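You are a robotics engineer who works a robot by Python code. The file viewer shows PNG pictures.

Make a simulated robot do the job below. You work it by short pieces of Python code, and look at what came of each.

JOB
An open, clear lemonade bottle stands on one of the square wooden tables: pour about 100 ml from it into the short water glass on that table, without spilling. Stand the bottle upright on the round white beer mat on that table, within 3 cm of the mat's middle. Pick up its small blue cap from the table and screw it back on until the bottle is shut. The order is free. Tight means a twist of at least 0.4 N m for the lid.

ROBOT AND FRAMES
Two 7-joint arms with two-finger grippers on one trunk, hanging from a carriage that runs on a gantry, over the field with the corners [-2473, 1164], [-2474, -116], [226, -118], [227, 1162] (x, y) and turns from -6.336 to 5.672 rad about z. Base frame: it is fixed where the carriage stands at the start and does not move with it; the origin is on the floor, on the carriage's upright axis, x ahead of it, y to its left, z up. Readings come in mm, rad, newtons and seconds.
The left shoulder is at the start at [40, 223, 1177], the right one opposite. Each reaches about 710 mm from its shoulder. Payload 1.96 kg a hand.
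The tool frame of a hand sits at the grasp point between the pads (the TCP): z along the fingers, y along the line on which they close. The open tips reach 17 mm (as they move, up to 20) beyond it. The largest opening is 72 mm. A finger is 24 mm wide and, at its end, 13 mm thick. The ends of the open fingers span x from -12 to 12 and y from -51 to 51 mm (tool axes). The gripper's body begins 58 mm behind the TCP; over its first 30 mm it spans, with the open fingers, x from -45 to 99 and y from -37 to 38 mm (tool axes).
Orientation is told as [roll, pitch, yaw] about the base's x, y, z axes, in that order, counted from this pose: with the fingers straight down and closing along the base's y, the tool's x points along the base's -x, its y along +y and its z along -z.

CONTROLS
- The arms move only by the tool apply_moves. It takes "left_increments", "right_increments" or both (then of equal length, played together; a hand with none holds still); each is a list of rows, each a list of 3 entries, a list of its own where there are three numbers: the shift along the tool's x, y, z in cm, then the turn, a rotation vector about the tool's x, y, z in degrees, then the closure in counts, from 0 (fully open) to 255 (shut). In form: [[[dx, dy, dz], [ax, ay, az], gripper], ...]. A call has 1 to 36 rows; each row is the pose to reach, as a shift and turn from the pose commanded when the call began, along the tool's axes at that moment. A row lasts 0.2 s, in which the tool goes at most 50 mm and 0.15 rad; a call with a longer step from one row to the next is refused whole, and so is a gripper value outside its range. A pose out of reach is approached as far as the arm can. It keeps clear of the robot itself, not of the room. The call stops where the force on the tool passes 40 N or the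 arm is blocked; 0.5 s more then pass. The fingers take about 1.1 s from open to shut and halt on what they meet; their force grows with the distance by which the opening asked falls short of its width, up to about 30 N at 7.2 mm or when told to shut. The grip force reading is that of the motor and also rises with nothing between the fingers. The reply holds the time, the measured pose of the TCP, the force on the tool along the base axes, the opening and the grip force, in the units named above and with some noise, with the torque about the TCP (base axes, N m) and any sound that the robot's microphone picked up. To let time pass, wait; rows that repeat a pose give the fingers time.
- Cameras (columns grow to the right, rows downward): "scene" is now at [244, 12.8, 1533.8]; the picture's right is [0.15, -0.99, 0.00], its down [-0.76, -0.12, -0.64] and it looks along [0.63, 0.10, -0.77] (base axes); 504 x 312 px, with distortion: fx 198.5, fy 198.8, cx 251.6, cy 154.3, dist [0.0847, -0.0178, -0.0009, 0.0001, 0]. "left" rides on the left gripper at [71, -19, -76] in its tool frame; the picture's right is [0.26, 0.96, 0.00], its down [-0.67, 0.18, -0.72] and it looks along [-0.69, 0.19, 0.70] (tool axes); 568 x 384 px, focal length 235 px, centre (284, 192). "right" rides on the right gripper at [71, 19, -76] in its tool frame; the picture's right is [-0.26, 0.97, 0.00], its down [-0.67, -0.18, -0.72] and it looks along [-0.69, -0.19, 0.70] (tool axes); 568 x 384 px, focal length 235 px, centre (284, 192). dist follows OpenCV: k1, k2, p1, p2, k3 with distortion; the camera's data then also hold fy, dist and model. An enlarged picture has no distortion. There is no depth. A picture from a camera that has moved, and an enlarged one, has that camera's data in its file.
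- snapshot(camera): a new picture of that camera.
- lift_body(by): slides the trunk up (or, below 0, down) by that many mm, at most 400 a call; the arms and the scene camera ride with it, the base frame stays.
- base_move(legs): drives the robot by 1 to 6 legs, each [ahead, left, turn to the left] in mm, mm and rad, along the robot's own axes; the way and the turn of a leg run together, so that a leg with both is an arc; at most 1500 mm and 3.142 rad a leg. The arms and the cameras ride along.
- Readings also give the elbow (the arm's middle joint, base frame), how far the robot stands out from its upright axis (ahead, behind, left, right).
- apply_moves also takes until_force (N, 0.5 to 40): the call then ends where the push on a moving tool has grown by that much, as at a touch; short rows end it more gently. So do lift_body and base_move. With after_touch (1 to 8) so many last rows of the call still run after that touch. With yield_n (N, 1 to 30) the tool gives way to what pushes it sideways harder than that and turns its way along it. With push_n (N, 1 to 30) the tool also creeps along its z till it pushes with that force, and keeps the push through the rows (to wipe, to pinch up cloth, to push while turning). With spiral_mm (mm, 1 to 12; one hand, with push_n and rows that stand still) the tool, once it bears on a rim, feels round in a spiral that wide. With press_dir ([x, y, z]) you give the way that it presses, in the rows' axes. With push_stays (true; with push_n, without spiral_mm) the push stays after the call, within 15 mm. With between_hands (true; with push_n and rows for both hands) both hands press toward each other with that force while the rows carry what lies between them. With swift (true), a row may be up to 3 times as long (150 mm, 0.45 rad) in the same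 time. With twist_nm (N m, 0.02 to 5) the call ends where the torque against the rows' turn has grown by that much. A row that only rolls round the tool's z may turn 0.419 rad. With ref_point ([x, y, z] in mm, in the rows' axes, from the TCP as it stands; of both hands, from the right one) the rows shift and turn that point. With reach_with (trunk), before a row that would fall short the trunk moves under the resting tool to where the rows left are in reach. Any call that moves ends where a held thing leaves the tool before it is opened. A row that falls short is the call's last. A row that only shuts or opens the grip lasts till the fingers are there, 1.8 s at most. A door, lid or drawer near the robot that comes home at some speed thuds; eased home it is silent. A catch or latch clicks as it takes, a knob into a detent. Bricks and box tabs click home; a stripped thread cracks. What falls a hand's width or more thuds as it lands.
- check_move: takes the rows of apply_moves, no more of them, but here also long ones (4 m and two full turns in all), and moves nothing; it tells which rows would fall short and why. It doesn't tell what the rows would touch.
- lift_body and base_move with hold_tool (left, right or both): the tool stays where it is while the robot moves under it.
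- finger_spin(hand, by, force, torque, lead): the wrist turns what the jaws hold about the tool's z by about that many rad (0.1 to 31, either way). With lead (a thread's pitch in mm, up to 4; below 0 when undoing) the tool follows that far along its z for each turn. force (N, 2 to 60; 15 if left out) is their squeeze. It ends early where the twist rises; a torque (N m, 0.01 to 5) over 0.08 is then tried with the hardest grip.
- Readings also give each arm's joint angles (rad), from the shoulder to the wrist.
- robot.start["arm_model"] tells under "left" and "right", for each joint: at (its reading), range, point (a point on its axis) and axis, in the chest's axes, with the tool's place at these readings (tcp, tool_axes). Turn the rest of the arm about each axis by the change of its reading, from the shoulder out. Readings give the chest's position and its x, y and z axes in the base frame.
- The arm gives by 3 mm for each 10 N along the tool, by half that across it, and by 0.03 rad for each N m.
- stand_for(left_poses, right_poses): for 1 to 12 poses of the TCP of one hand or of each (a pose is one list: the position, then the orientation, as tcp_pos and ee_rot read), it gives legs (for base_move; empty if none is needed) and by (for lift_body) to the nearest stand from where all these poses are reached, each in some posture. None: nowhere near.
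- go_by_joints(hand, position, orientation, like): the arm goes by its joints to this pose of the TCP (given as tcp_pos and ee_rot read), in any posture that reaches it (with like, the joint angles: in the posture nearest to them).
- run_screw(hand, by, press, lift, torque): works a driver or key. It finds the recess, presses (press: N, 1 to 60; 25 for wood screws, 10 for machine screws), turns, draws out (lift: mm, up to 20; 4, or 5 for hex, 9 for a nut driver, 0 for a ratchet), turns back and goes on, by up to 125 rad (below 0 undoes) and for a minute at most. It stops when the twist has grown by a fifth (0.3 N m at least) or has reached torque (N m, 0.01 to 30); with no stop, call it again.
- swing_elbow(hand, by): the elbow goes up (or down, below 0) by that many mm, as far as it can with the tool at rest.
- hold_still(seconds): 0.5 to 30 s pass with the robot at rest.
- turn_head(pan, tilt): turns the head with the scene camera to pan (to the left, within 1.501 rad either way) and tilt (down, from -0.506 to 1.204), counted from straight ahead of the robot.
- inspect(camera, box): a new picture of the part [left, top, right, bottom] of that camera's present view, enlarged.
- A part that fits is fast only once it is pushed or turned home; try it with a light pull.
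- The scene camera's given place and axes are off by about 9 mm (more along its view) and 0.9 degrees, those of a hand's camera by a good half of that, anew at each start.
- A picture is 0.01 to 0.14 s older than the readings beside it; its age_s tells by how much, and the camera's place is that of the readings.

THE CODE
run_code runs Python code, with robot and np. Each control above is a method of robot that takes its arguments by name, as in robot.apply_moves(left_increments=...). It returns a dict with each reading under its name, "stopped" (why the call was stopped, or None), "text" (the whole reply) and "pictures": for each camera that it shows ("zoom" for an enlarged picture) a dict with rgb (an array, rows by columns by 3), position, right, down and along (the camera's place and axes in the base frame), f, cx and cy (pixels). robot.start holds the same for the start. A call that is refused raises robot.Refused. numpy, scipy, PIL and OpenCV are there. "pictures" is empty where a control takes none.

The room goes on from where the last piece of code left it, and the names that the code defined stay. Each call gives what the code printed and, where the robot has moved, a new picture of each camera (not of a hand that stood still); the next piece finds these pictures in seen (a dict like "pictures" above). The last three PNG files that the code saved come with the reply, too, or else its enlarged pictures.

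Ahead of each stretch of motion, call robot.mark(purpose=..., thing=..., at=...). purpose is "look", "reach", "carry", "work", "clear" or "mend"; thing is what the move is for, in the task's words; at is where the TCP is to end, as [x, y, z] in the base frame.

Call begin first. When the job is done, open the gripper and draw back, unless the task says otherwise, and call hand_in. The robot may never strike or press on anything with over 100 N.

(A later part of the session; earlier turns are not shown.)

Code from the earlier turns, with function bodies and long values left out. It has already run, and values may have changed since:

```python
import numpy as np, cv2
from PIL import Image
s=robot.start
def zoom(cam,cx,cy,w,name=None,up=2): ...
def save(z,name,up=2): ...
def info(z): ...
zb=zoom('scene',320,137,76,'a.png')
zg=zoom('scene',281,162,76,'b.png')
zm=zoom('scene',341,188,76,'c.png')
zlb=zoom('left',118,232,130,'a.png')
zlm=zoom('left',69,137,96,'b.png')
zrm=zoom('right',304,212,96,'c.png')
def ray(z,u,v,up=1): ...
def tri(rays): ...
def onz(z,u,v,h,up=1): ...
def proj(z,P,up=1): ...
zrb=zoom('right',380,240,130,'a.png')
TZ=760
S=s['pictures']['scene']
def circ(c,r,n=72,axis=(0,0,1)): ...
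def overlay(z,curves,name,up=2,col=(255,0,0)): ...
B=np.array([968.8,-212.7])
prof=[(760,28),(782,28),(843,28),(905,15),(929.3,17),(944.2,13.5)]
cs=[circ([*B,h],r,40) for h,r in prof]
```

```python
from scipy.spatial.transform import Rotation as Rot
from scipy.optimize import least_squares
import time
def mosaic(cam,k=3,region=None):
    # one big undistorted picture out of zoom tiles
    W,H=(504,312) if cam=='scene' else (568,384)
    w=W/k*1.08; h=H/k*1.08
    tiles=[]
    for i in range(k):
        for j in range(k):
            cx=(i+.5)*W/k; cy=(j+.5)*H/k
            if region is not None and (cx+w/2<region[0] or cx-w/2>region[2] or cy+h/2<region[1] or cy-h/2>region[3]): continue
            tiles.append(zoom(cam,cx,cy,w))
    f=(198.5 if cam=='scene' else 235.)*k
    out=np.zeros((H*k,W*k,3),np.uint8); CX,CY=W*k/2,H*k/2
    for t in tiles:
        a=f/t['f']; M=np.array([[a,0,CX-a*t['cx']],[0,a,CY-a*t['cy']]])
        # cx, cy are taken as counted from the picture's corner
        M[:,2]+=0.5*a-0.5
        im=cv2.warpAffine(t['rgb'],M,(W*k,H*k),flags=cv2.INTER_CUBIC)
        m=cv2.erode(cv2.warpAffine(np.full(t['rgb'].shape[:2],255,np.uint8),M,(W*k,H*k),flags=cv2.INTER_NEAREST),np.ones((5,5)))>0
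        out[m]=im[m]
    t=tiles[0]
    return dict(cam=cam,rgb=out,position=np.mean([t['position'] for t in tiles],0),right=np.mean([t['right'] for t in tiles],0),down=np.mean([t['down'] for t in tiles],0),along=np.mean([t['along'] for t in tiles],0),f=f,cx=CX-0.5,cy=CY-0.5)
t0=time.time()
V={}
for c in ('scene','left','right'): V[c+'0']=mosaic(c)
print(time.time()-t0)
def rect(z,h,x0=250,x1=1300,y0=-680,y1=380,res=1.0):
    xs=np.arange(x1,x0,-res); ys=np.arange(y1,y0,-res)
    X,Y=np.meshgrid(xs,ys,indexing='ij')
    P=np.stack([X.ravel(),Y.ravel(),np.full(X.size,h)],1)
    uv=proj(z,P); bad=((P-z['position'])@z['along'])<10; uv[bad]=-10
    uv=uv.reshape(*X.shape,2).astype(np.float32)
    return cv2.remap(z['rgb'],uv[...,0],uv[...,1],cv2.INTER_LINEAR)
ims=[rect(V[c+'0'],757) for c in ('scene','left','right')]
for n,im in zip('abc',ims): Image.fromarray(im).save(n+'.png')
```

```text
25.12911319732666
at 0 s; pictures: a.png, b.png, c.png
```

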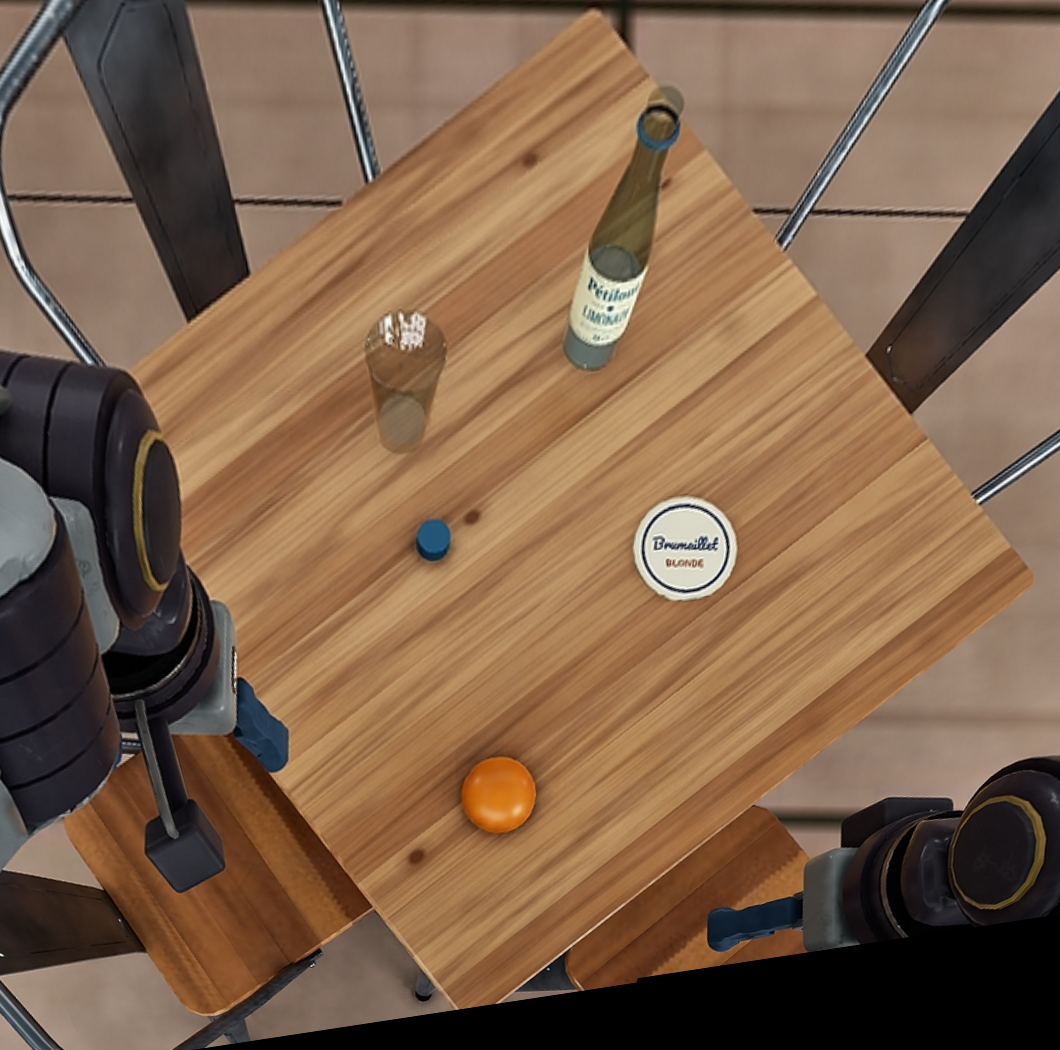

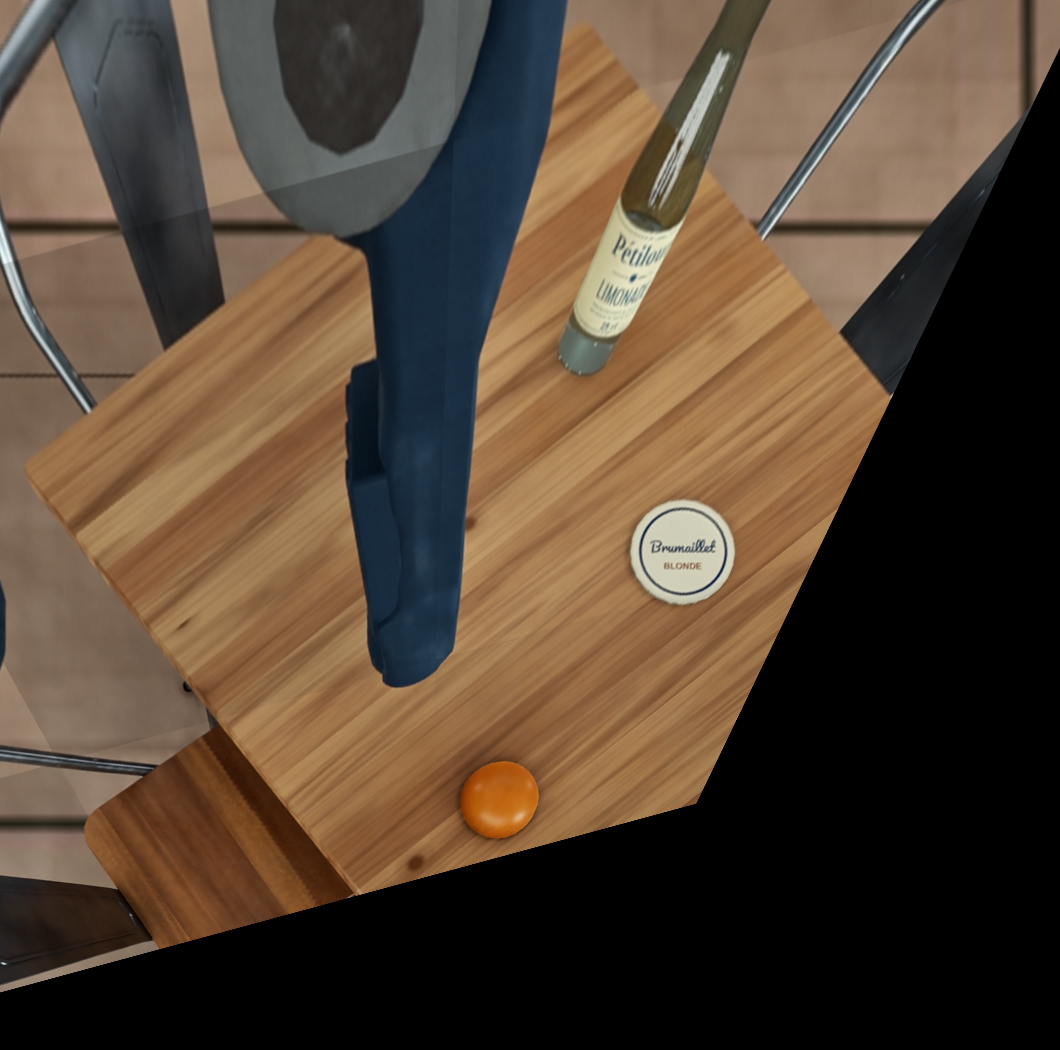

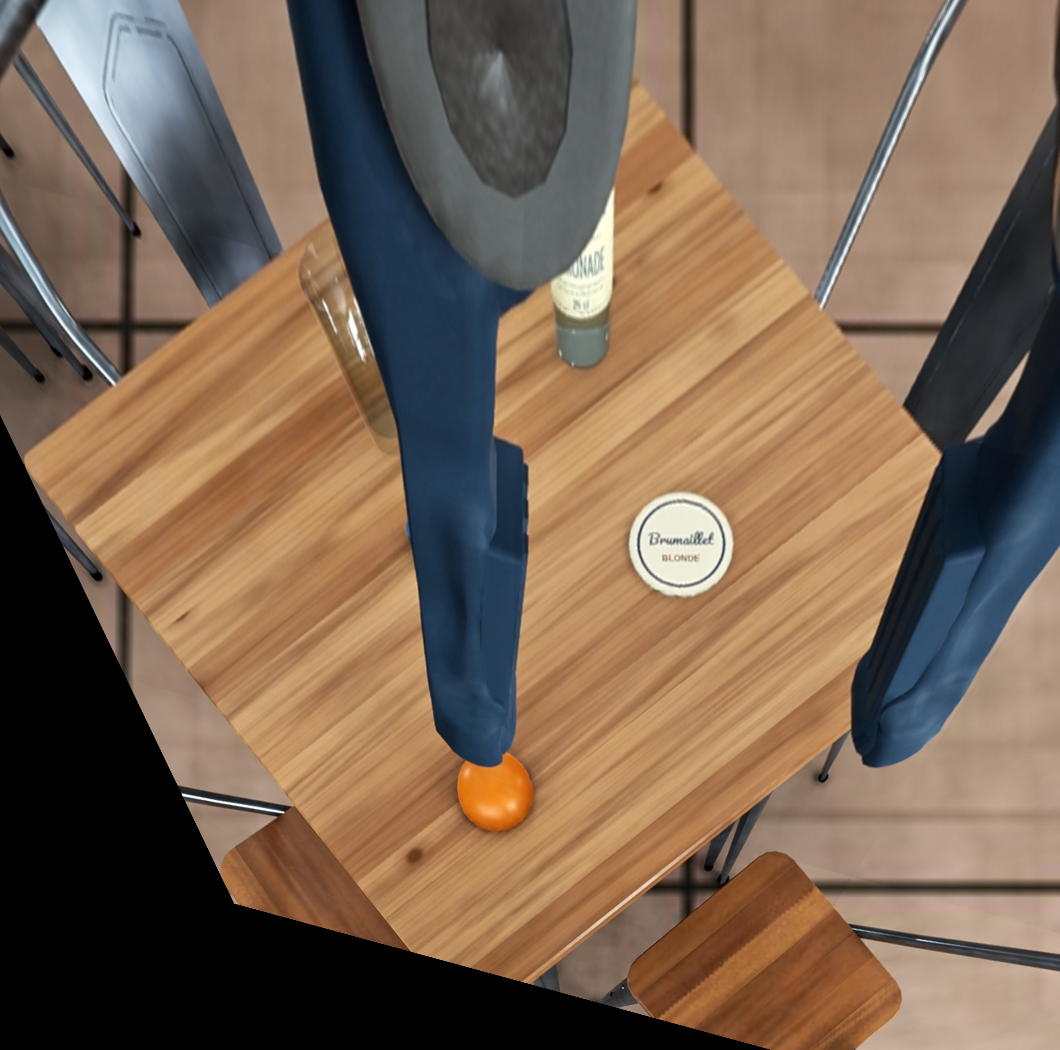

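```python
X1,Y1=1300,380
def prep(im):
    g=np.log(cv2.cvtColor(im,cv2.COLOR_RGB2GRAY).astype(np.float32)+10)
    hsv=cv2.cvtColor(im,cv2.COLOR_RGB2HSV)
    m=(hsv[...,0]>5)&(hsv[...,0]<22)&(hsv[...,1]>70)&(hsv[...,2]>60)
    m=cv2.morphologyEx(m.astype(np.uint8),cv2.MORPH_CLOSE,np.ones((3,3)))
    poly=np.zeros_like(m); cv2.fillPoly(poly,[np.array([[590,35],[1015,575],[480,1000],[45,468]])],1)
    return cv2.GaussianBlur(g,(0,0),1.5)-cv2.GaussianBlur(g,(0,0),7), cv2.erode(m&poly,np.ones((9,9)))
CAL={c:np.zeros(6) for c in ('scene','left','right')}
def corr(z,d=None,cam=None,e=None):
    cam=cam or z['cam']
    d=CAL[cam] if d is None else d
    if e is not None: d=d+e
    R=np.stack([z['right'],z['down'],z['along']],1); U,_,Vt=np.linalg.svd(R); R=U@Vt
    R2=R@Rot.from_rotvec(d[3:]/1000).as_matrix()
    o=dict(z); o.update(position=z['position']+R@d[:3],right=R2[:,0],down=R2[:,1],along=R2[:,2]); return o
OBJ=[(960,-208,34,200),(870,-20,42,95)]
def objmask(z,h,objs):
    m=np.ones((1050,1060),np.uint8)
    for x,y,r,H in objs:
        pts=np.vstack([circ([x,y,h],r+6),circ([x,y,min(h+H,z['position'][2]-15)],r+6)])
        o=z['position']; q=o+(pts-o)*((h-o[2])/(pts[:,2]-o[2]))[:,None]
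        cv2.fillConvexPoly(m,cv2.convexHull(np.stack([Y1-q[:,1],X1-q[:,0]],1).astype(np.int32)),0)
    return m
def match(na,nb,h,P=36,Sx=16,step=36,thr=0.8):
    za,zb_=corr(V[na]),corr(V[nb])
    ga,ma=prep(rect(za,h)); gb,mb=prep(rect(zb_,h))
    ma=ma&objmask(za,h,V[na].get('objs',OBJ)); mb=mb&objmask(zb_,h,V[nb].get('objs',OBJ))
    out=[]
    for i in range(P+Sx,ga.shape[0]-P-Sx,step):
        for j in range(P+Sx,ga.shape[1]-P-Sx,step):
            if not ma[i-P:i+P+1,j-P:j+P+1].all() or not mb[i-P-6:i+P+7,j-P-6:j+P+7].all(): continue
            c=cv2.matchTemplate(gb[i-P-Sx:i+P+Sx+1,j-P-Sx:j+P+Sx+1],ga[i-P:i+P+1,j-P:j+P+1],cv2.TM_CCOEFF_NORMED)
            a,b=np.unravel_index(c.argmax(),c.shape)
            if c[a,b]<thr or min(a,b)<2 or max(a,b)>2*Sx-2: continue
            w=c[a-1:a+2,b-1:b+2].astype(float)
            yy,xx=np.mgrid[-1:2,-1:2]; A=np.stack([yy.ravel()**2/2,xx.ravel()**2/2,(yy*xx).ravel(),yy.ravel(),xx.ravel(),np.ones(9)],1)
            T=ga[i-P:i+P+1,j-P:j+P+1]; gy,gx=np.gradient(T); Hs=np.array([[np.sum(gy*gy),np.sum(gx*gy)],[np.sum(gx*gy),np.sum(gx*gx)]])
            try:
                Wm=np.array([[1,0,b],[0,1,a]],np.float32)
                cc,Wm=cv2.findTransformECC(T,gb[i-P-Sx:i+P+Sx+1,j-P-Sx:j+P+Sx+1],Wm,cv2.MOTION_TRANSLATION,(3,50,1e-6),None,1)
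            except cv2.error: continue
            di,dj=Wm[1,2]-Sx,Wm[0,2]-Sx
            ev,U=np.linalg.eigh(Hs/np.trace(Hs)); L=(U*np.sqrt(np.maximum(ev,1e-4))).T
            out.append((na,nb,proj(za,[X1-i,Y1-j,h])[0],proj(zb_,[X1-i-di,Y1-j-dj,h])[0],L))
    return out
def onz_many(z,uv,h):
    d=((uv[:,0]-z['cx'])/z['f'])[:,None]*z['right']+((uv[:,1]-z['cy'])/z['f'])[:,None]*z['down']+z['along']
    return z['position']+d*((h-z['position'][2])/d[:,2])[:,None]
MT={}
def bundle(tz0,tzs=30,extra=None):
    global TZ,EV
    names=sorted({n for k in MT for n in k if len(MT[k])}); cams=['scene','left','right']
    def unpack(x):
        C={c:x[1+6*i:7+6*i] for i,c in enumerate(cams)}
        E={n:x[19+6*i:25+6*i] for i,n in enumerate(names)}
        return x[0],C,E
    D={k:(np.array([m[2] for m in M]),np.array([m[3] for m in M]),np.array([m[4] for m in M])) for k,M in MT.items() if len(M)}
    def res(x,rep=False):
        h,C,E=unpack(x); r=[[(h-tz0)/tzs]]
        for c in cams: r.append(C[c]/(np.array([5,5,9,9,9,9.]) *(1 if c=='scene' else .58)))
        for n in names: r.append(E[n]/np.array([.6,.6,.6,1.2,1.2,1.2]))
        Z={n:corr(V[n],C[V[n]['cam']]+E[n]) for n in names}
        for (a,b),(ua,ub,L) in D.items():
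            e=np.einsum('nij,nj->ni',L,(onz_many(Z[a],ua,h)-onz_many(Z[b],ub,h))[:,:2])
            if rep: print(a,b,len(e),'median',np.median(np.abs(e),0))
            e=e.ravel()/0.3; r.append(np.sign(e)*np.sqrt(2*np.log1p(e*e/2)))
        return np.concatenate(r)
    x0=np.concatenate([[tz0]]+[CAL[c] for c in cams]+[np.zeros(6*len(names))])
    sol=least_squares(res,x0); res(sol.x,True)
    h,C,E=unpack(sol.x); sd=np.sqrt(np.diag(np.linalg.inv(sol.jac.T@sol.jac)))
    print('TZ',h,sd[0])
    for i,c in enumerate(cams): print(c,C[c],sd[1+6*i:7+6*i]); CAL[c]=C[c].copy()
    TZ=h; EV=E
for it in range(2):
    for a,b in [('scene0','left0'),('scene0','right0'),('left0','right0')]: MT[(a,b)]=match(a,b,757 if it==0 else TZ)
    bundle(757)
```

```text
scene0 left0 67 median [0.07 0.08]
scene0 right0 71 median [0.03 0.1 ]
left0 right0 46 median [0.04 0.04]
TZ 768.2150110065012 6.3708905058618495
scene [ 1.18 -2.48  1.81 -7.64 -6.15 -7.41] [2.62 3.03 4.21 3.48 3.37 3.37]
left [-2.61  1.26 -0.85 -4.23  0.66  1.62] [2.39 2.1  3.58 2.26 2.88 2.92]
right [ 1.95 -3.07 -2.86 -4.55  1.79  2.05] [2.68 2.11 3.54 2.   2.89 2.75]
scene0 left0 67 median [0.06 0.05]
scene0 right0 73 median [0.03 0.09]
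left0 right0 47 median [0.04 0.05]
TZ 768.2920180858199 6.3664973102847915
scene [ 1.47 -3.03  1.59 -8.06 -6.67 -6.86] [2.61 3.02 4.21 3.41 3.35 3.38]
left [-2.59  1.29 -0.99 -4.59  0.82  2.06] [2.39 2.09 3.58 2.22 2.85 2.92]
right [ 1.98 -3.3  -2.76 -4.78  2.07  2.5 ] [2.68 2.1  3.54 1.97 2.88 2.76]
at 0 s; pictures: none, as the robot has not moved
```

```python
AM=s['arm_model']
R0=np.diag([-1.,1,-1])
def rpy2R(rpy): return Rot.from_euler('xyz',rpy).as_matrix()@R0
def R2rpy(R): return Rot.from_matrix(R@R0.T).as_euler('xyz')
def Rz(a): return Rot.from_rotvec([0,0,a]).as_matrix()
def rod(a,t):
    K=np.array([[0,-a[2],a[1]],[a[2],0,-a[0]],[-a[1],a[0],0]]); return np.eye(3)+np.sin(t)*K+(1-np.cos(t))*K@K
AX={h:np.array(AM[h]['axis'])/np.linalg.norm(AM[h]['axis'],axis=1)[:,None] for h in AM}
PT={h:np.array(AM[h]['point']) for h in AM}
def fk(h,q,chest=(0,0,1176),th=0,jac=False):
    m=AM[h]; R=Rz(th); t=np.array(chest,float); pts=[];axs=[]
    for i in range(7):
        p=PT[h][i]; pts.append(R@p+t); axs.append(R@AX[h][i])
        Ri=rod(AX[h][i],q[i]-m['at'][i]); t=t+R@(p-Ri@p); R=R@Ri
    P=R@np.array(m['tcp'])+t; Rt=R@np.array(m['tool_axes']).T
    if jac:
        axs=np.array(axs); return P,Rt,np.array(pts),np.vstack([np.cross(axs,P-np.array(pts)).T,axs.T])
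    return P,Rt,np.array(pts)
def ik(h,P,R,q0,chest,th,it=60):
    lo,hi=np.array(AM[h]['range']).T; q=np.clip(np.array(q0,float),lo,hi)
    W=np.array([1/300]*3+[1]*3)
    for k in range(it):
        p,r,pts,J=fk(h,q,chest,th,True)
        e=np.concatenate([P-p,Rot.from_matrix(R@r.T).as_rotvec()])*W
        if np.linalg.norm(e)<1e-4: break
        J=J*W[:,None]; dq=J.T@np.linalg.solve(J@J.T+1e-3*np.eye(6),e)
        q=np.clip(q+dq*min(1,0.4/max(np.abs(dq).max(),1e-9)),lo,hi)
    return q,np.linalg.norm(e),pts
def sols(h,P,R,chest,th,n=40,seed=0):
    rng=np.random.default_rng(seed); lo,hi=np.array(AM[h]['range']).T; out=[]
    for k in range(n):
        q,e,pts=ik(h,np.array(P,float),R,rng.uniform(lo,hi),chest,th)
        if e<2e-3: out.append((q,pts[3],np.min(np.minimum(q-lo,hi-q))))
    return sorted(out,key=lambda a:-a[1][2])
def sideR(yaw,pitch=0,up=True):
    z=np.array([np.cos(yaw)*np.cos(pitch),np.sin(yaw)*np.cos(pitch),-np.sin(pitch)])
    y=np.array([np.sin(yaw),-np.cos(yaw),0])*(1 if up else -1)
    return np.stack([np.cross(y,z),y,z],1)
def show(ss,k=6):
    idx=np.unique(np.linspace(0,len(ss)-1,k).astype(int)) if ss else []
    for i in idx: print('   ',ss[i][0],ss[i][1].round(),round(ss[i][2],2))
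    if not ss: print('    none')
for th,cz in ((0,1050),(-0.3,1000)):
    ch=(226,-118,cz); print('STAND',th,cz)
    yaw=0.15; pit=np.radians(10)
    print('grasp'); show(sols('right',[955,-205,825],sideR(yaw,pit),ch,th))
    a=np.array([np.cos(yaw),np.sin(yaw),0])
    print('pour'); show(sols('right',[885,-150,885],rod(a,-np.radians(95))@sideR(yaw,pit),ch,th))
    print('mat'); show(sols('right',[745,-300,828],sideR(yaw,pit),ch,th))
    print('cap L'); show(sols('left',[750,-50,780],R0,ch,th))
    print('screw L'); show(sols('left',[745,-300,960],R0,ch,th))
print(robot.stand_for(left_poses=[[745,-300,965,0,0,-0.7]],right_poses=[[745,-300,828,*R2rpy(sideR(0.15,0.17))]])['text'])
print(robot.stand_for(right_poses=[[955,-205,825,*R2rpy(sideR(0.15,0.17))]])['text'])
save(V['right0'],'a.png',1)
```

```text
STAND 0 1050
grasp
    none
pour
    [ 1.59 -0.28  0.5   0.72  0.4   0.83  1.27] [ 513. -255. 1029.] 0.12
    [ 1.48 -0.08  0.88  0.78 -0.02  0.93  0.58] [ 521. -298. 1009.] 0.32
    [ 1.29 -0.03  1.23  0.72 -0.4   0.83 -0.02] [ 513. -308.  969.] 0.38
    [ 1.2  -0.04  1.41  0.68 -0.51  0.74 -0.27] [ 506. -303.  951.] 0.36
    [ 0.96 -0.19  2.14  0.59 -0.66  0.31 -1.01] [ 481. -267.  919.] 0.21
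    [ 0.88 -0.3   2.57  0.63 -0.6   0.1  -1.41] [ 469. -250.  912.] 0.0
mat
    [ 1.96 -0.15 -0.13  1.84 -0.32  1.28  3.  ] [ 515. -305. 1123.] 0.0
    [ 1.96 -0.23 -0.14  1.85 -0.08  1.29 -3.  ] [ 512. -284. 1122.] 0.0
    [ 1.62  0.64  0.56  1.79 -0.89  0.91  1.56] [ 485. -484. 1036.] 0.58
    [ 1.27  0.83  1.07  1.81 -0.77  0.77  1.25] [ 448. -516.  980.] 0.7
    [ 0.54  0.79  2.07  1.83 -0.49  0.6   0.81] [ 381. -508.  884.] 0.5
    [ 0.26  0.59  2.5   1.85 -0.29  0.54  0.56] [ 347. -471.  837.] 0.06
cap L
    [ 1.77 -0.31 -0.02  0.74 -0.16 -1.02  0.44] [ 515.   25. 1072.] 0.09
    [ 1.67 -0.3   0.35  0.55  0.64 -1.03 -0.23] [ 514.   19. 1049.] 0.1
    [ 1.6  -0.28 -0.33  0.4  -0.78 -1.08  0.99] [ 519.   40. 1031.] 0.12
    [ 1.58 -0.34  0.34  0.36  0.79 -1.09 -0.39] [ 509.    9. 1027.] 0.06
    [ 1.42 -0.22 -0.23  0.05 -0.78 -1.29  1.01] [515.  55. 985.] 0.02
    [ 1.41 -0.22 -0.22  0.03 -0.78 -1.3   1.01] [514.  55. 983.] 0.0
screw L
    none
STAND -0.3 1000
grasp
    none
pour
    none
mat
    [ 2.07 -0.26  0.14  1.64 -0.27  0.96  2.88] [ 443. -345. 1095.] 0.12
    [ 1.76  0.29  0.71  1.63 -0.4   0.8   1.97] [ 425. -471. 1028.] 0.69
    [ 0.9   0.47  1.9   1.64 -0.19  0.62  0.98] [ 359. -492.  856.] 0.67
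    [ 0.75  0.4   2.12  1.64 -0.12  0.6   0.8 ] [ 347. -472.  827.] 0.44
    [ 0.64  0.33  2.28  1.64 -0.07  0.59  0.66] [ 338. -453.  808.] 0.29
    [0.47 0.14 2.57 1.64 0.04 0.59 0.38] [ 325. -404.  779.] 0.0
cap L
    [ 2.19 -0.04 -0.06  1.41 -0.11 -0.78  0.37] [ 546.    7. 1128.] 0.36
    [ 2.15 -0.15 -0.27  1.38 -0.43 -0.75  0.57] [ 541.  -16. 1120.] 0.25
    [ 2.11 -0.22 -0.42  1.35 -0.64 -0.71  0.71] [ 539.  -30. 1111.] 0.18
    [ 2.02  0.3   0.66  1.28  0.93 -0.62 -0.29] [ 575.   69. 1092.] 0.53
    [ 1.82 -0.4  -1.12  1.11 -1.35 -0.36  1.18] [ 541.  -65. 1049.] 0.0
    [ 1.74  0.4   1.29  1.04  1.47 -0.24 -0.64] [ 590.   84. 1035.] 0.0
screw L
    none
legs: None
by: None
legs: [[226.0, -74.8, 0.0], [0.0, 0.0, 0.524]]
by: -200.0
at 0 s; pictures: scene, a.png
```

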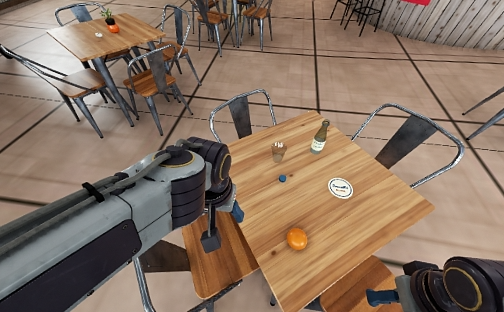

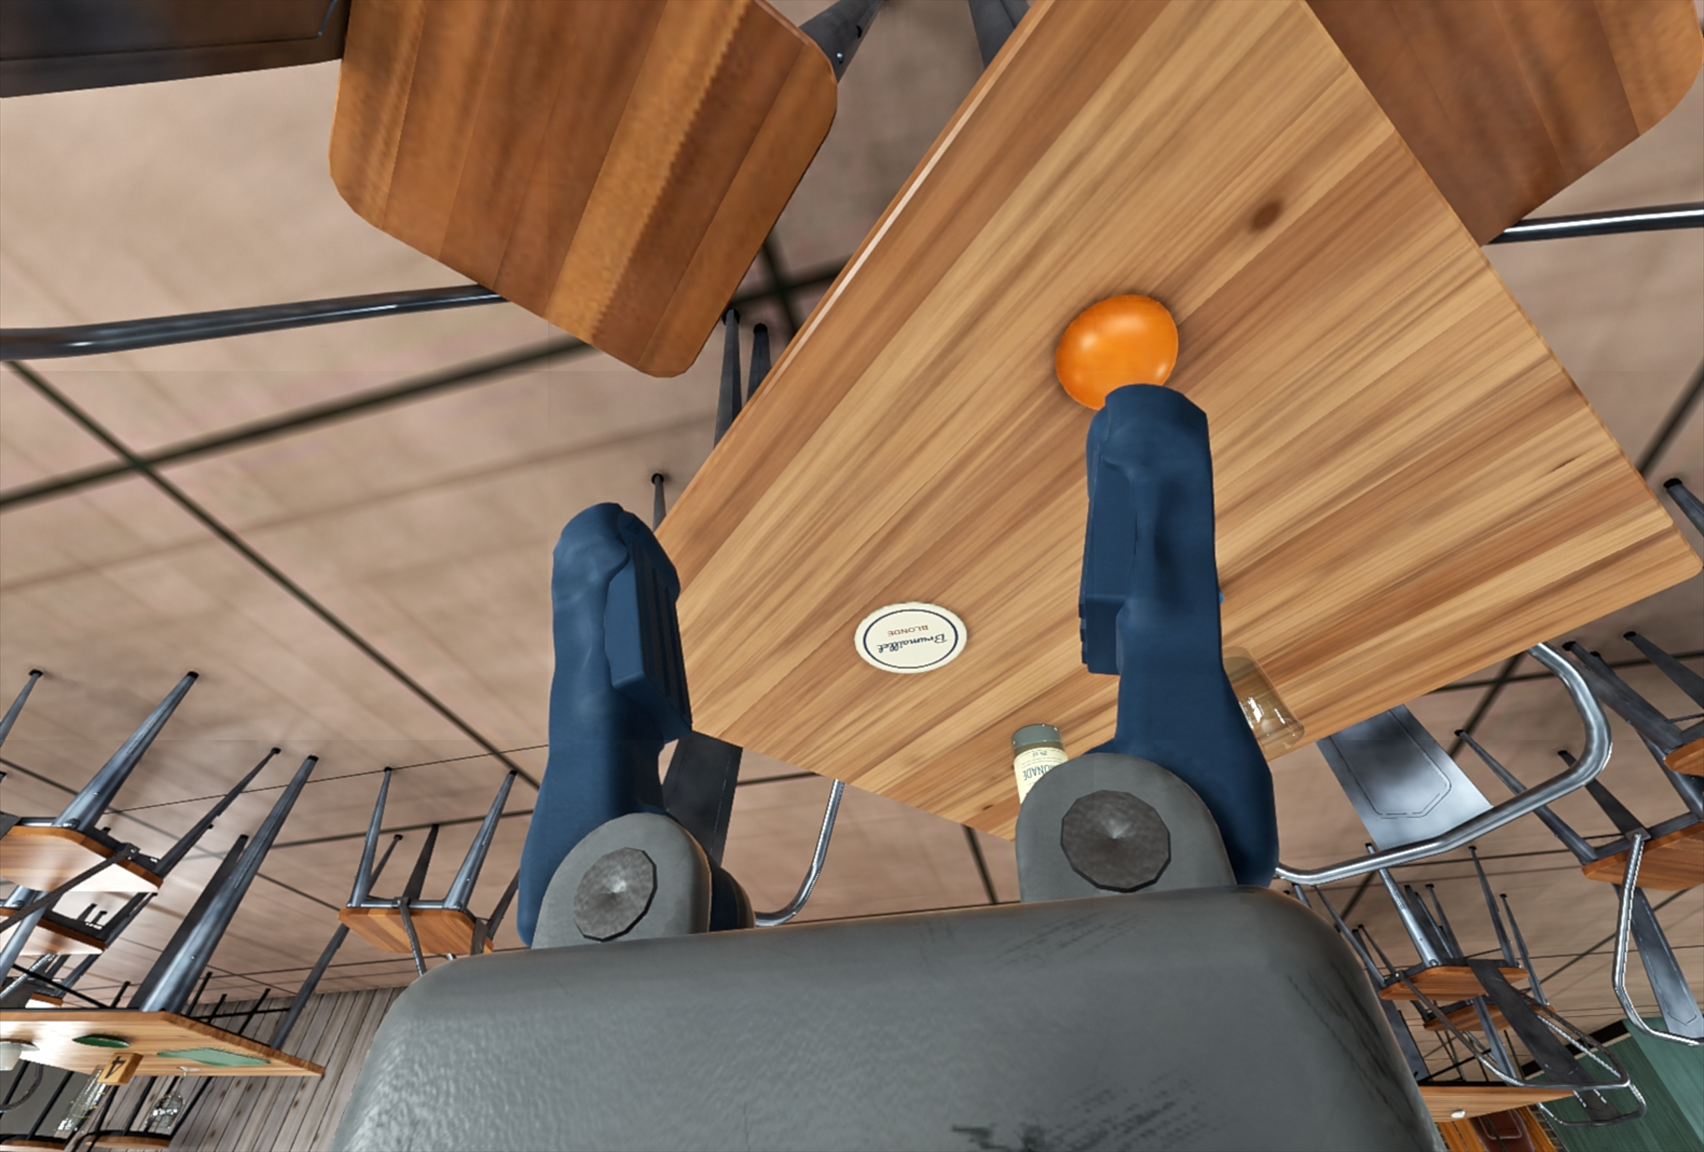

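```python
def rel(P0,Rr0,P,R,g):
    return [list(map(float,Rr0.T@(np.array(P)-P0)/10)),list(map(float,np.degrees(Rot.from_matrix(Rr0.T@R).as_rotvec()))),int(g)]
Pr=np.array(s['right_tcp_pos']); Rr=rpy2R(s['right_ee_rot'])
for dz in (60,100,140,180,240):
    Rt=sideR(2.2,0.0,False)
    rows=[rel(Pr,Rr,[200,-200,1176-dz],Rt,0),rel(Pr,Rr,[100,-100,1176-dz],Rt,0),rel(Pr,Rr,[30,-30,1176-dz],Rt,0)]
    print(dz,robot.check_move(right_increments=rows)['text'])
pit=np.radians(10)
for th,cz in ((0.3,990),):
    ch=(225,-117,cz); print('STAND',th,cz)
    yaw=0.25
    print('grasp'); show(sols('right',[950,-205,830],sideR(yaw,pit),ch,th))
    a=np.array([np.cos(yaw),np.sin(yaw),0])
    print('pour'); show(sols('right',[890,-145,890],rod(a,-np.radians(95))@sideR(yaw,pit),ch,th))
for th,cz in ((-0.55,990),(-0.65,990),(-0.75,990)):
    ch=(225,-117,cz); print('STAND',th,cz)
    print('mat'); show(sols('right',[738,-296,833],sideR(0.25,pit),ch,th),4)
    print('screw L'); show(sols('left',[738,-296,975],Rz(-0.7)@R0,ch,th),4)
```

```text
60 right hand would fall short: row 2, 3 (row 2: joint 4 at its end (1 is at the shoulder); short by 55.0 mm and 0.0 rad; the last pose is in reach with the trunk moved by 150.0 mm; with reach_with the robot looks for a place from which the rows are in reach)
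100 right hand would fall short: row 2, 3 (row 2: the arm would meet the robot's body; short by 44.0 mm and 0.0 rad; the last pose is in reach with the trunk moved by 100.0 mm; with reach_with the robot looks for a place from which the rows are in reach)
140 right hand would fall short: row 3 (row 3: joint 4, 5 at its end (1 is at the shoulder); short by 101.0 mm and 0.0 rad; the last pose is in reach with the trunk moved by 50.0 mm; with reach_with the robot looks for a place from which the rows are in reach)
180 right hand would fall short: row 3 (row 3: joint 4 at its end (1 is at the shoulder); short by 34.0 mm and 0.0 rad; the last pose is in reach with the trunk moved by 50.0 mm; with reach_with the robot looks for a place from which the rows are in reach)
240 every row is in reach
STAND 0.3 990
grasp
    [ 1.88  0.18 -0.03  1.14 -0.15  0.65  3.  ] [ 584. -288. 1042.] 0.0
    [ 1.87  0.03 -0.24  1.14 -0.11  0.67 -3.  ] [ 579. -256. 1041.] 0.0
    [ 1.71 -0.27 -0.75  1.14  0.01  0.69 -2.33] [ 558. -192. 1006.] 0.13
    [ 1.3   0.72  1.52  1.14 -0.14  0.46  1.56] [ 570. -402.  932.] 1.05
    [ 0.87  0.58  2.39  1.14 -0.03  0.42  0.91] [ 546. -383.  858.] 0.18
    [ 0.79 -0.16 -2.57  1.14  0.18  0.51 -0.46] [ 514. -233.  825.] 0.0
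pour
    [2.04 0.07 0.35 1.44 0.56 0.99 1.6 ] [ 566. -255. 1084.] 0.48
    [ 1.84  0.49  0.78  1.48 -0.01  1.12  0.6 ] [ 585. -349. 1035.] 0.89
    [ 1.62  0.61  1.06  1.46 -0.33  1.09  0.09] [ 585. -373.  988.] 0.92
    [ 1.51  0.63  1.2   1.45 -0.44  1.05 -0.11] [ 583. -378.  967.] 0.95
    [ 0.91  0.5   2.09  1.42 -0.67  0.77 -0.99] [ 549. -358.  853.] 0.48
    [ 0.69  0.25  2.57  1.43 -0.6   0.58 -1.42] [ 516. -311.  807.] 0.0
STAND -0.55 990
mat
    [ 1.97 -0.35  0.27  1.34 -0.46  0.68  2.66] [ 392. -368. 1060.] 0.05
    [ 1.18  0.2   1.65  1.37 -0.04  0.38  1.23] [ 336. -475.  892.] 0.6
    [0.83 0.08 2.18 1.37 0.18 0.4  0.75] [ 318. -433.  826.] 0.38
    [ 0.63 -0.13  2.57  1.36  0.32  0.47  0.35] [ 312. -376.  796.] 0.0
screw L
    [ 2.19 -0.18  0.12  0.6   0.   -1.58  0.06] [ 541. -107. 1117.] 0.23
    [ 2.11 -0.12  0.12  0.45 -0.46 -1.66  0.47] [ 558. -102. 1098.] 0.28
    [ 2.03 -0.28  0.02  0.29  0.58 -1.76 -0.46] [ 540. -133. 1076.] 0.12
    [ 1.89 -0.14  0.21  0.03 -0.52 -1.89  0.55] [ 570. -116. 1044.] 0.0
STAND -0.65 990
mat
    [ 1.8  -0.24  0.59  1.2  -0.39  0.47  2.3 ] [ 366. -408. 1023.] 0.16
    [ 1.27  0.05  1.51  1.23 -0.07  0.3   1.36] [ 330. -457.  912.] 0.45
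    [ 0.98 -0.    1.98  1.22  0.13  0.31  0.89] [ 315. -432.  854.] 0.4
    [ 0.67 -0.25  2.57  1.2   0.35  0.43  0.28] [ 308. -359.  809.] 0.0
screw L
    [ 2.33 -0.07  0.01  0.87 -0.32 -1.46  0.33] [ 546. -103. 1150.] 0.34
    [ 2.27 -0.04 -0.02  0.76 -0.64 -1.5   0.6 ] [ 558. -102. 1137.] 0.36
    [ 2.18 -0.2   0.1   0.57  0.91 -1.61 -0.74] [ 538. -143. 1113.] 0.2
    [ 1.9   0.03  0.39  0.13 -1.05 -2.01  1.07] [ 592. -121. 1051.] 0.0
STAND -0.75 990
mat
    [ 1.67 -0.29  0.76  1.04 -0.34  0.32  2.15] [ 345. -407.  994.] 0.11
    [ 1.07 -0.13  1.85  1.06  0.11  0.21  0.99] [ 311. -418.  875.] 0.27
    [ 0.84 -0.25  2.3   1.05  0.29  0.29  0.52] [ 304. -378.  839.] 0.15
    [ 0.72 -0.37  2.57  1.03  0.38  0.36  0.21] [ 304. -346.  827.] 0.0
screw L
    [ 2.47 -0.    0.05  1.1   0.16 -1.37 -0.06] [ 540. -109. 1176.] 0.4
    [ 2.36 -0.02  0.22  0.92  0.88 -1.39 -0.65] [ 546. -128. 1156.] 0.38
    [ 2.25 -0.09  0.17  0.71  1.19 -1.49 -0.96] [ 547. -151. 1132.] 0.28
    [ 2.02  0.19  0.39  0.4  -1.38 -2.01  1.42] [ 611. -119. 1078.] 0.0
at 0 s; pictures: scene
```

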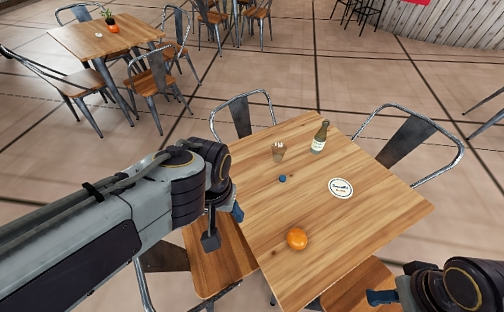

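```python
def leg(dx,dy,dth,th0=0):
    d=Rz(-th0)[:2,:2]@np.array([dx,dy])
    if abs(dth)<1e-6: return [float(d[0]),float(d[1]),0.]
    A=np.array([[np.sin(dth),-(1-np.cos(dth))],[1-np.cos(dth),np.sin(dth)]])/dth
    v=np.linalg.solve(A,d); return [float(v[0]),float(v[1]),float(dth)]
robot.mark(purpose='reach',thing='lemonade bottle',at=[948,-205,832])
r=robot.base_move(legs=[leg(222,-114,0.3)])
print(r['text'])
```

```text
time_s: 2.1
left_tcp_pos: [578.7, 108.3, 1138.9]
left_ee_rot: [-0.001, -0.002, 0.299]
left_ft_force: [0.3, -0.1, 0.6]
left_wrist_torque: [0.02, 0.01, 0.02]
left_gripper_width: 72.1
left_grip_force: 0.1
left_joint angles: [2.731, -0.04, 0.422, 1.621, 0.297, -1.112, 0.136]
left_elbow: [320.5, 124.4, 1404.8]
right_tcp_pos: [598.4, -248.0, 1097.0]
right_ee_rot: [0.0, -0.001, 0.297]
right_ft_force: [-0.5, -0.2, 0.2]
right_wrist_torque: [0.02, 0.0, 0.03]
right_gripper_width: 72.1
right_grip_force: 0.0
right_joint angles: [2.953, -0.298, -0.347, 2.178, -0.51, -0.813, 0.08]
right_elbow: [374.2, -230.0, 1419.8]
trunk travel left (down, up): [-500.0, 340.0]
robot x, y, heading: [219.9, -114.3, 0.299]
stands out: [451.0, 94.0, 278.0, 290.0]
chest position: [221.6, -114.3, 1177.3]
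chest axes: [[0.9559, 0.2938, 0.0002], [-0.2938, 0.9559, -0.0001], [-0.0002, 0.0, 1.0]]
head pan, tilt: [0.15, 0.878]
at 2 s; pictures: scene, right, left
```

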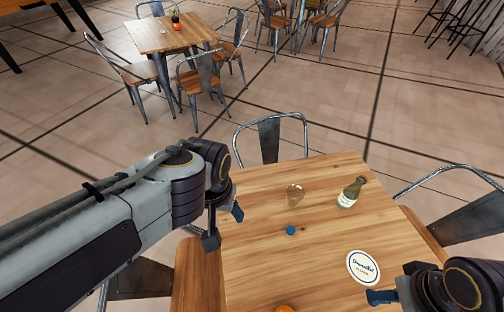

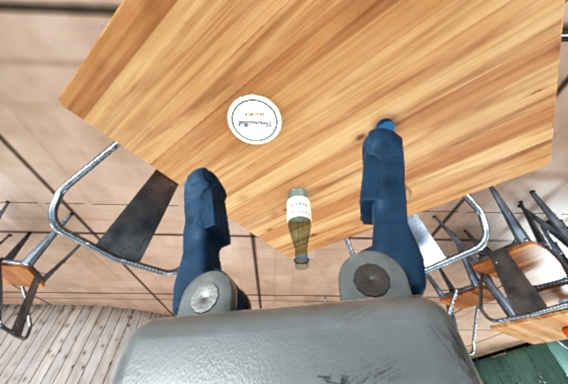

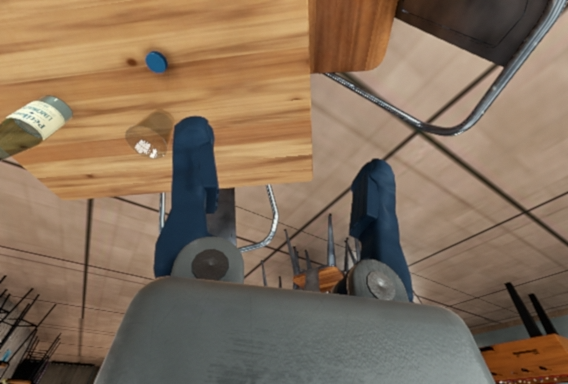

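```python
V['scene1']=mosaic('scene',3,(220,150,450,312)); V['left1']=mosaic('left',3,(0,0,310,190)); V['right1']=mosaic('right',3,(60,0,560,240))
for a,b in [('scene1','left1'),('scene1','right1'),('left1','right1'),('scene0','scene1'),('left0','left1'),('right0','right1')]: MT[(a,b)]=match(a,b,TZ)
bundle(760)
def zm_(cam,P,w,name=None,up=2,ref=None):
    base=ref or robot.snapshot(camera=cam)['pictures'][cam]
    u,v=proj(base,P)[0]
    z=dict(zoom(cam,u,v,w)); z['cam']=cam; z['cx']-=0.5; z['cy']-=0.5
    if name: save(z,name,up)
    return z
b1r=zm_('right',[950,-205,865],140,'a.png'); b1s=zm_('scene',[950,-205,855],80,'b.png'); b1l=zm_('left',[950,-205,830],120,'c.png')
```

```text
scene0 left0 67 median [0.05 0.07]
scene0 right0 73 median [0.03 0.1 ]
left0 right0 47 median [0.05 0.05]
scene1 left1 15 median [0.04 0.05]
scene1 right1 48 median [0.04 0.06]
left1 right1 23 median [0.1  0.03]
scene0 scene1 67 median [0.03 0.13]
left0 left1 19 median [0.02 0.04]
right0 right1 50 median [0.06 0.03]
TZ 759.5701606583674 3.017181566683192
scene [ -3.69  -3.61  -2.57  -5.09  -3.41 -11.64] [2.04 2.02 3.17 2.05 2.43 2.56]
left [-0.74  1.76  1.16 -4.59  0.53 -2.21] [1.63 1.86 2.69 1.58 2.23 2.29]
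right [ 0.28 -3.51 -2.54 -6.22  0.18  1.16] [2.37 1.97 2.96 1.33 2.21 2.09]
at 2 s; pictures: a.png, b.png, c.png
```

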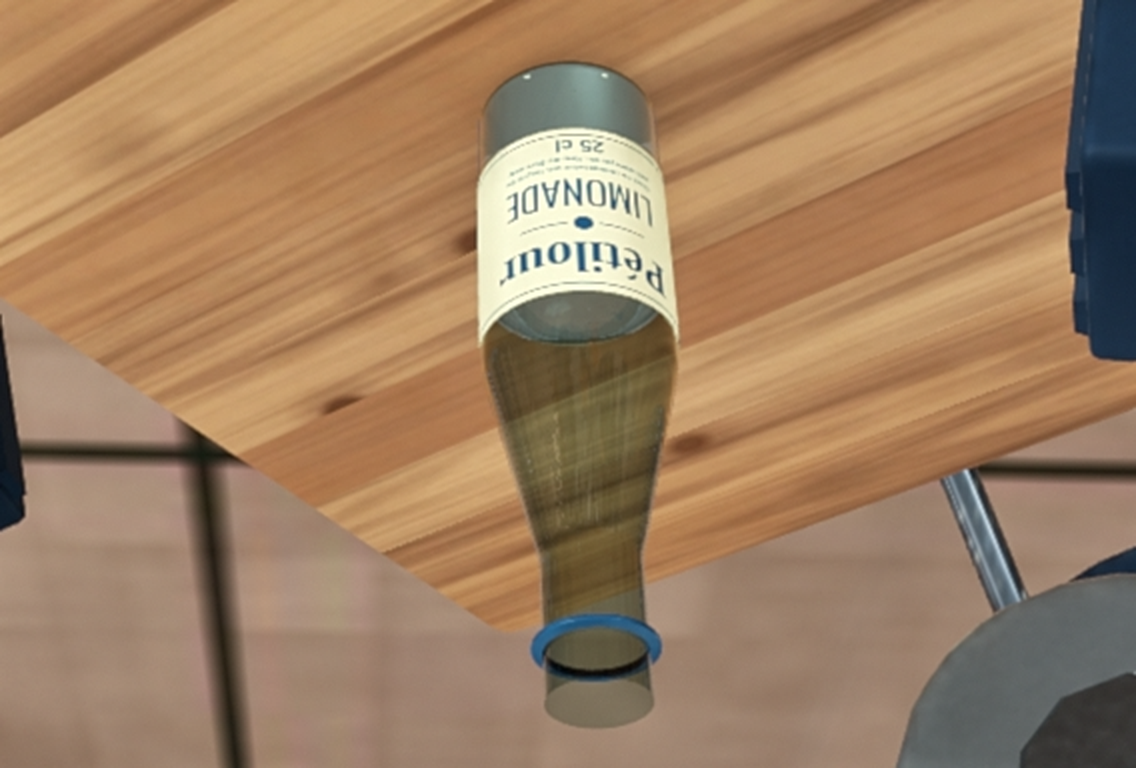

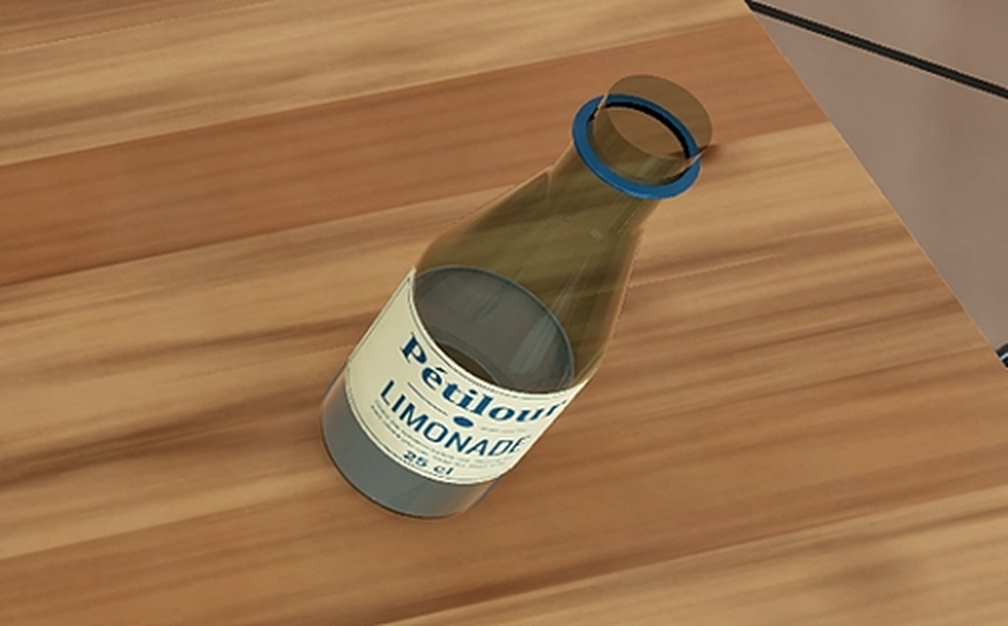

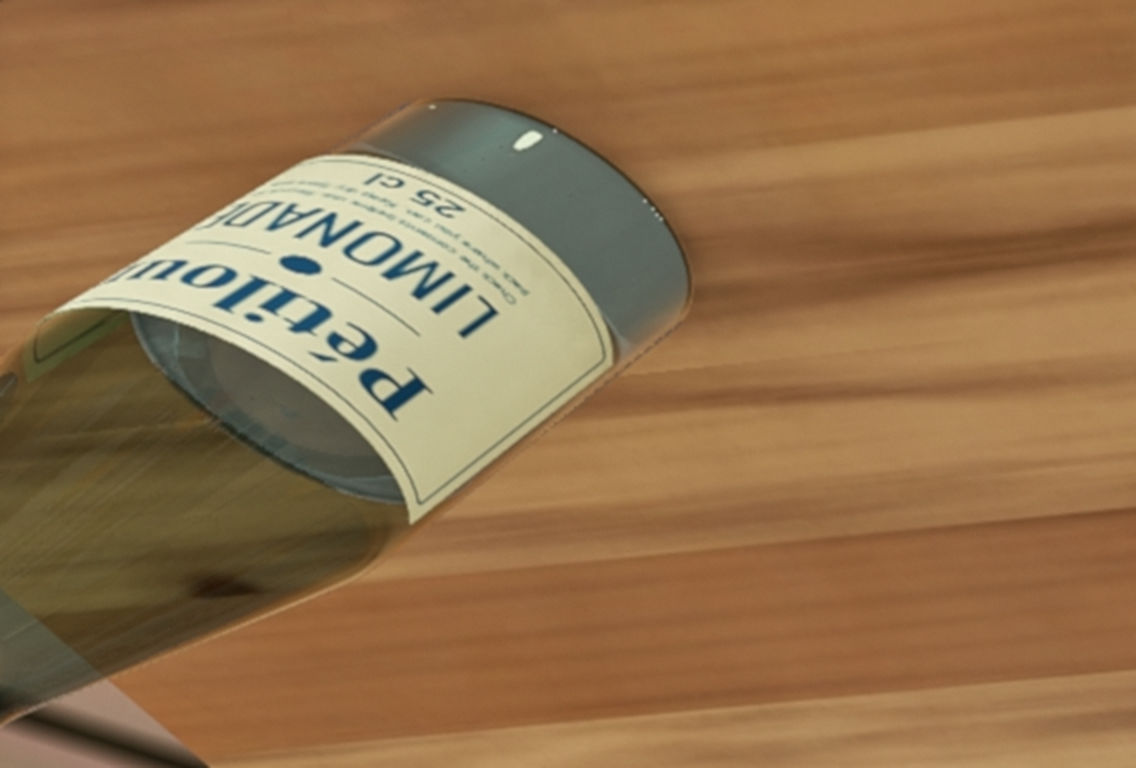

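```python
g1s=zm_('scene',[865,-20,800],76); g1l=zm_('left',[865,-20,800],96)
c1s=zm_('scene',[750,-50,770],76); c1l=zm_('left',[750,-50,770],96)
r=robot.lift_body(by=-175)
print(r['text'])
V['scene2']=mosaic('scene',3,(220,110,480,312)); V['left2']=mosaic('left',3,(0,0,310,240)); V['right2']=mosaic('right',3,(60,0,560,240))
for a,b in [('scene2','left2'),('scene2','right2'),('left2','right2'),('scene2','scene1'),('left2','left1'),('right2','right1'),('scene0','scene2'),('right0','right2'),('left2','right1')]: MT[(a,b)]=match(a,b,TZ)
bundle(760)
g2s=zm_('scene',[865,-20,800],76,'a.png'); g2l=zm_('left',[865,-20,800],130,'b.png'); b2r=zm_('right',[950,-205,850],190,'c.png'); b2s=zm_('scene',[950,-205,855],90)
c2s=zm_('scene',[750,-50,770],76); c2l=zm_('left',[750,-50,770],96)
```

```text
time_s: 4.8
left_tcp_pos: [578.1, 107.2, 965.1]
left_ee_rot: [-0.001, -0.002, 0.299]
left_ft_force: [0.5, 0.6, 0.1]
left_wrist_torque: [-0.04, 0.02, 0.02]
left_gripper_width: 72.1
left_grip_force: 0.1
left_joint angles: [2.733, -0.042, 0.417, 1.621, 0.286, -1.112, 0.141]
left_elbow: [324.7, 124.2, 1229.7]
right_tcp_pos: [597.4, -247.9, 921.0]
right_ee_rot: [0.0, -0.002, 0.297]
right_ft_force: [0.0, 0.3, -0.5]
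right_wrist_torque: [-0.02, 0.05, -0.02]
right_gripper_width: 72.1
right_grip_force: 0.1
right_joint angles: [2.953, -0.297, -0.346, 2.178, -0.506, -0.813, 0.08]
right_elbow: [376.9, -230.7, 1246.6]
trunk travel left (down, up): [-325.0, 515.0]
robot x, y, heading: [220.9, -115.0, 0.299]
stands out: [451.0, 94.0, 278.0, 290.0]
chest position: [222.4, -114.6, 1002.4]
chest axes: [[0.9558, 0.294, 0.0001], [-0.294, 0.9558, 0.0], [-0.0001, 0.0, 1.0]]
head pan, tilt: [0.15, 0.878]
scene0 left0 67 median [0.05 0.06]
scene0 right0 73 median [0.03 0.1 ]
left0 right0 47 median [0.05 0.05]
scene1 left1 15 median [0.04 0.06]
scene1 right1 48 median [0.04 0.05]
left1 right1 23 median [0.08 0.02]
scene0 scene1 67 median [0.03 0.13]
left0 left1 19 median [0.02 0.04]
right0 right1 50 median [0.05 0.04]
scene2 right2 18 median [0.1  0.06]
left2 right2 1 median [0.13 0.05]
scene2 scene1 63 median [0.02 0.06]
left2 left1 4 median [0.02 0.04]
right2 right1 32 median [0.06 0.03]
scene0 scene2 65 median [0.02 0.1 ]
right0 right2 27 median [0.05 0.03]
left2 right1 6 median [0.13 0.05]
TZ 758.4440593111199 2.7164694640371545
scene [ -3.78  -3.29  -3.39  -3.69  -3.05 -11.78] [1.74 1.9  2.88 1.58 2.07 2.36]
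left [-0.79  1.92  0.96 -5.39  0.52 -2.32] [1.49 1.84 2.61 1.34 2.1  2.15]
right [-0.32 -3.62 -2.31 -7.07  0.61  0.92] [1.88 1.95 2.92 1.02 2.   1.98]
at 5 s; pictures: scene, right, left, a.png, b.png, c.png
```

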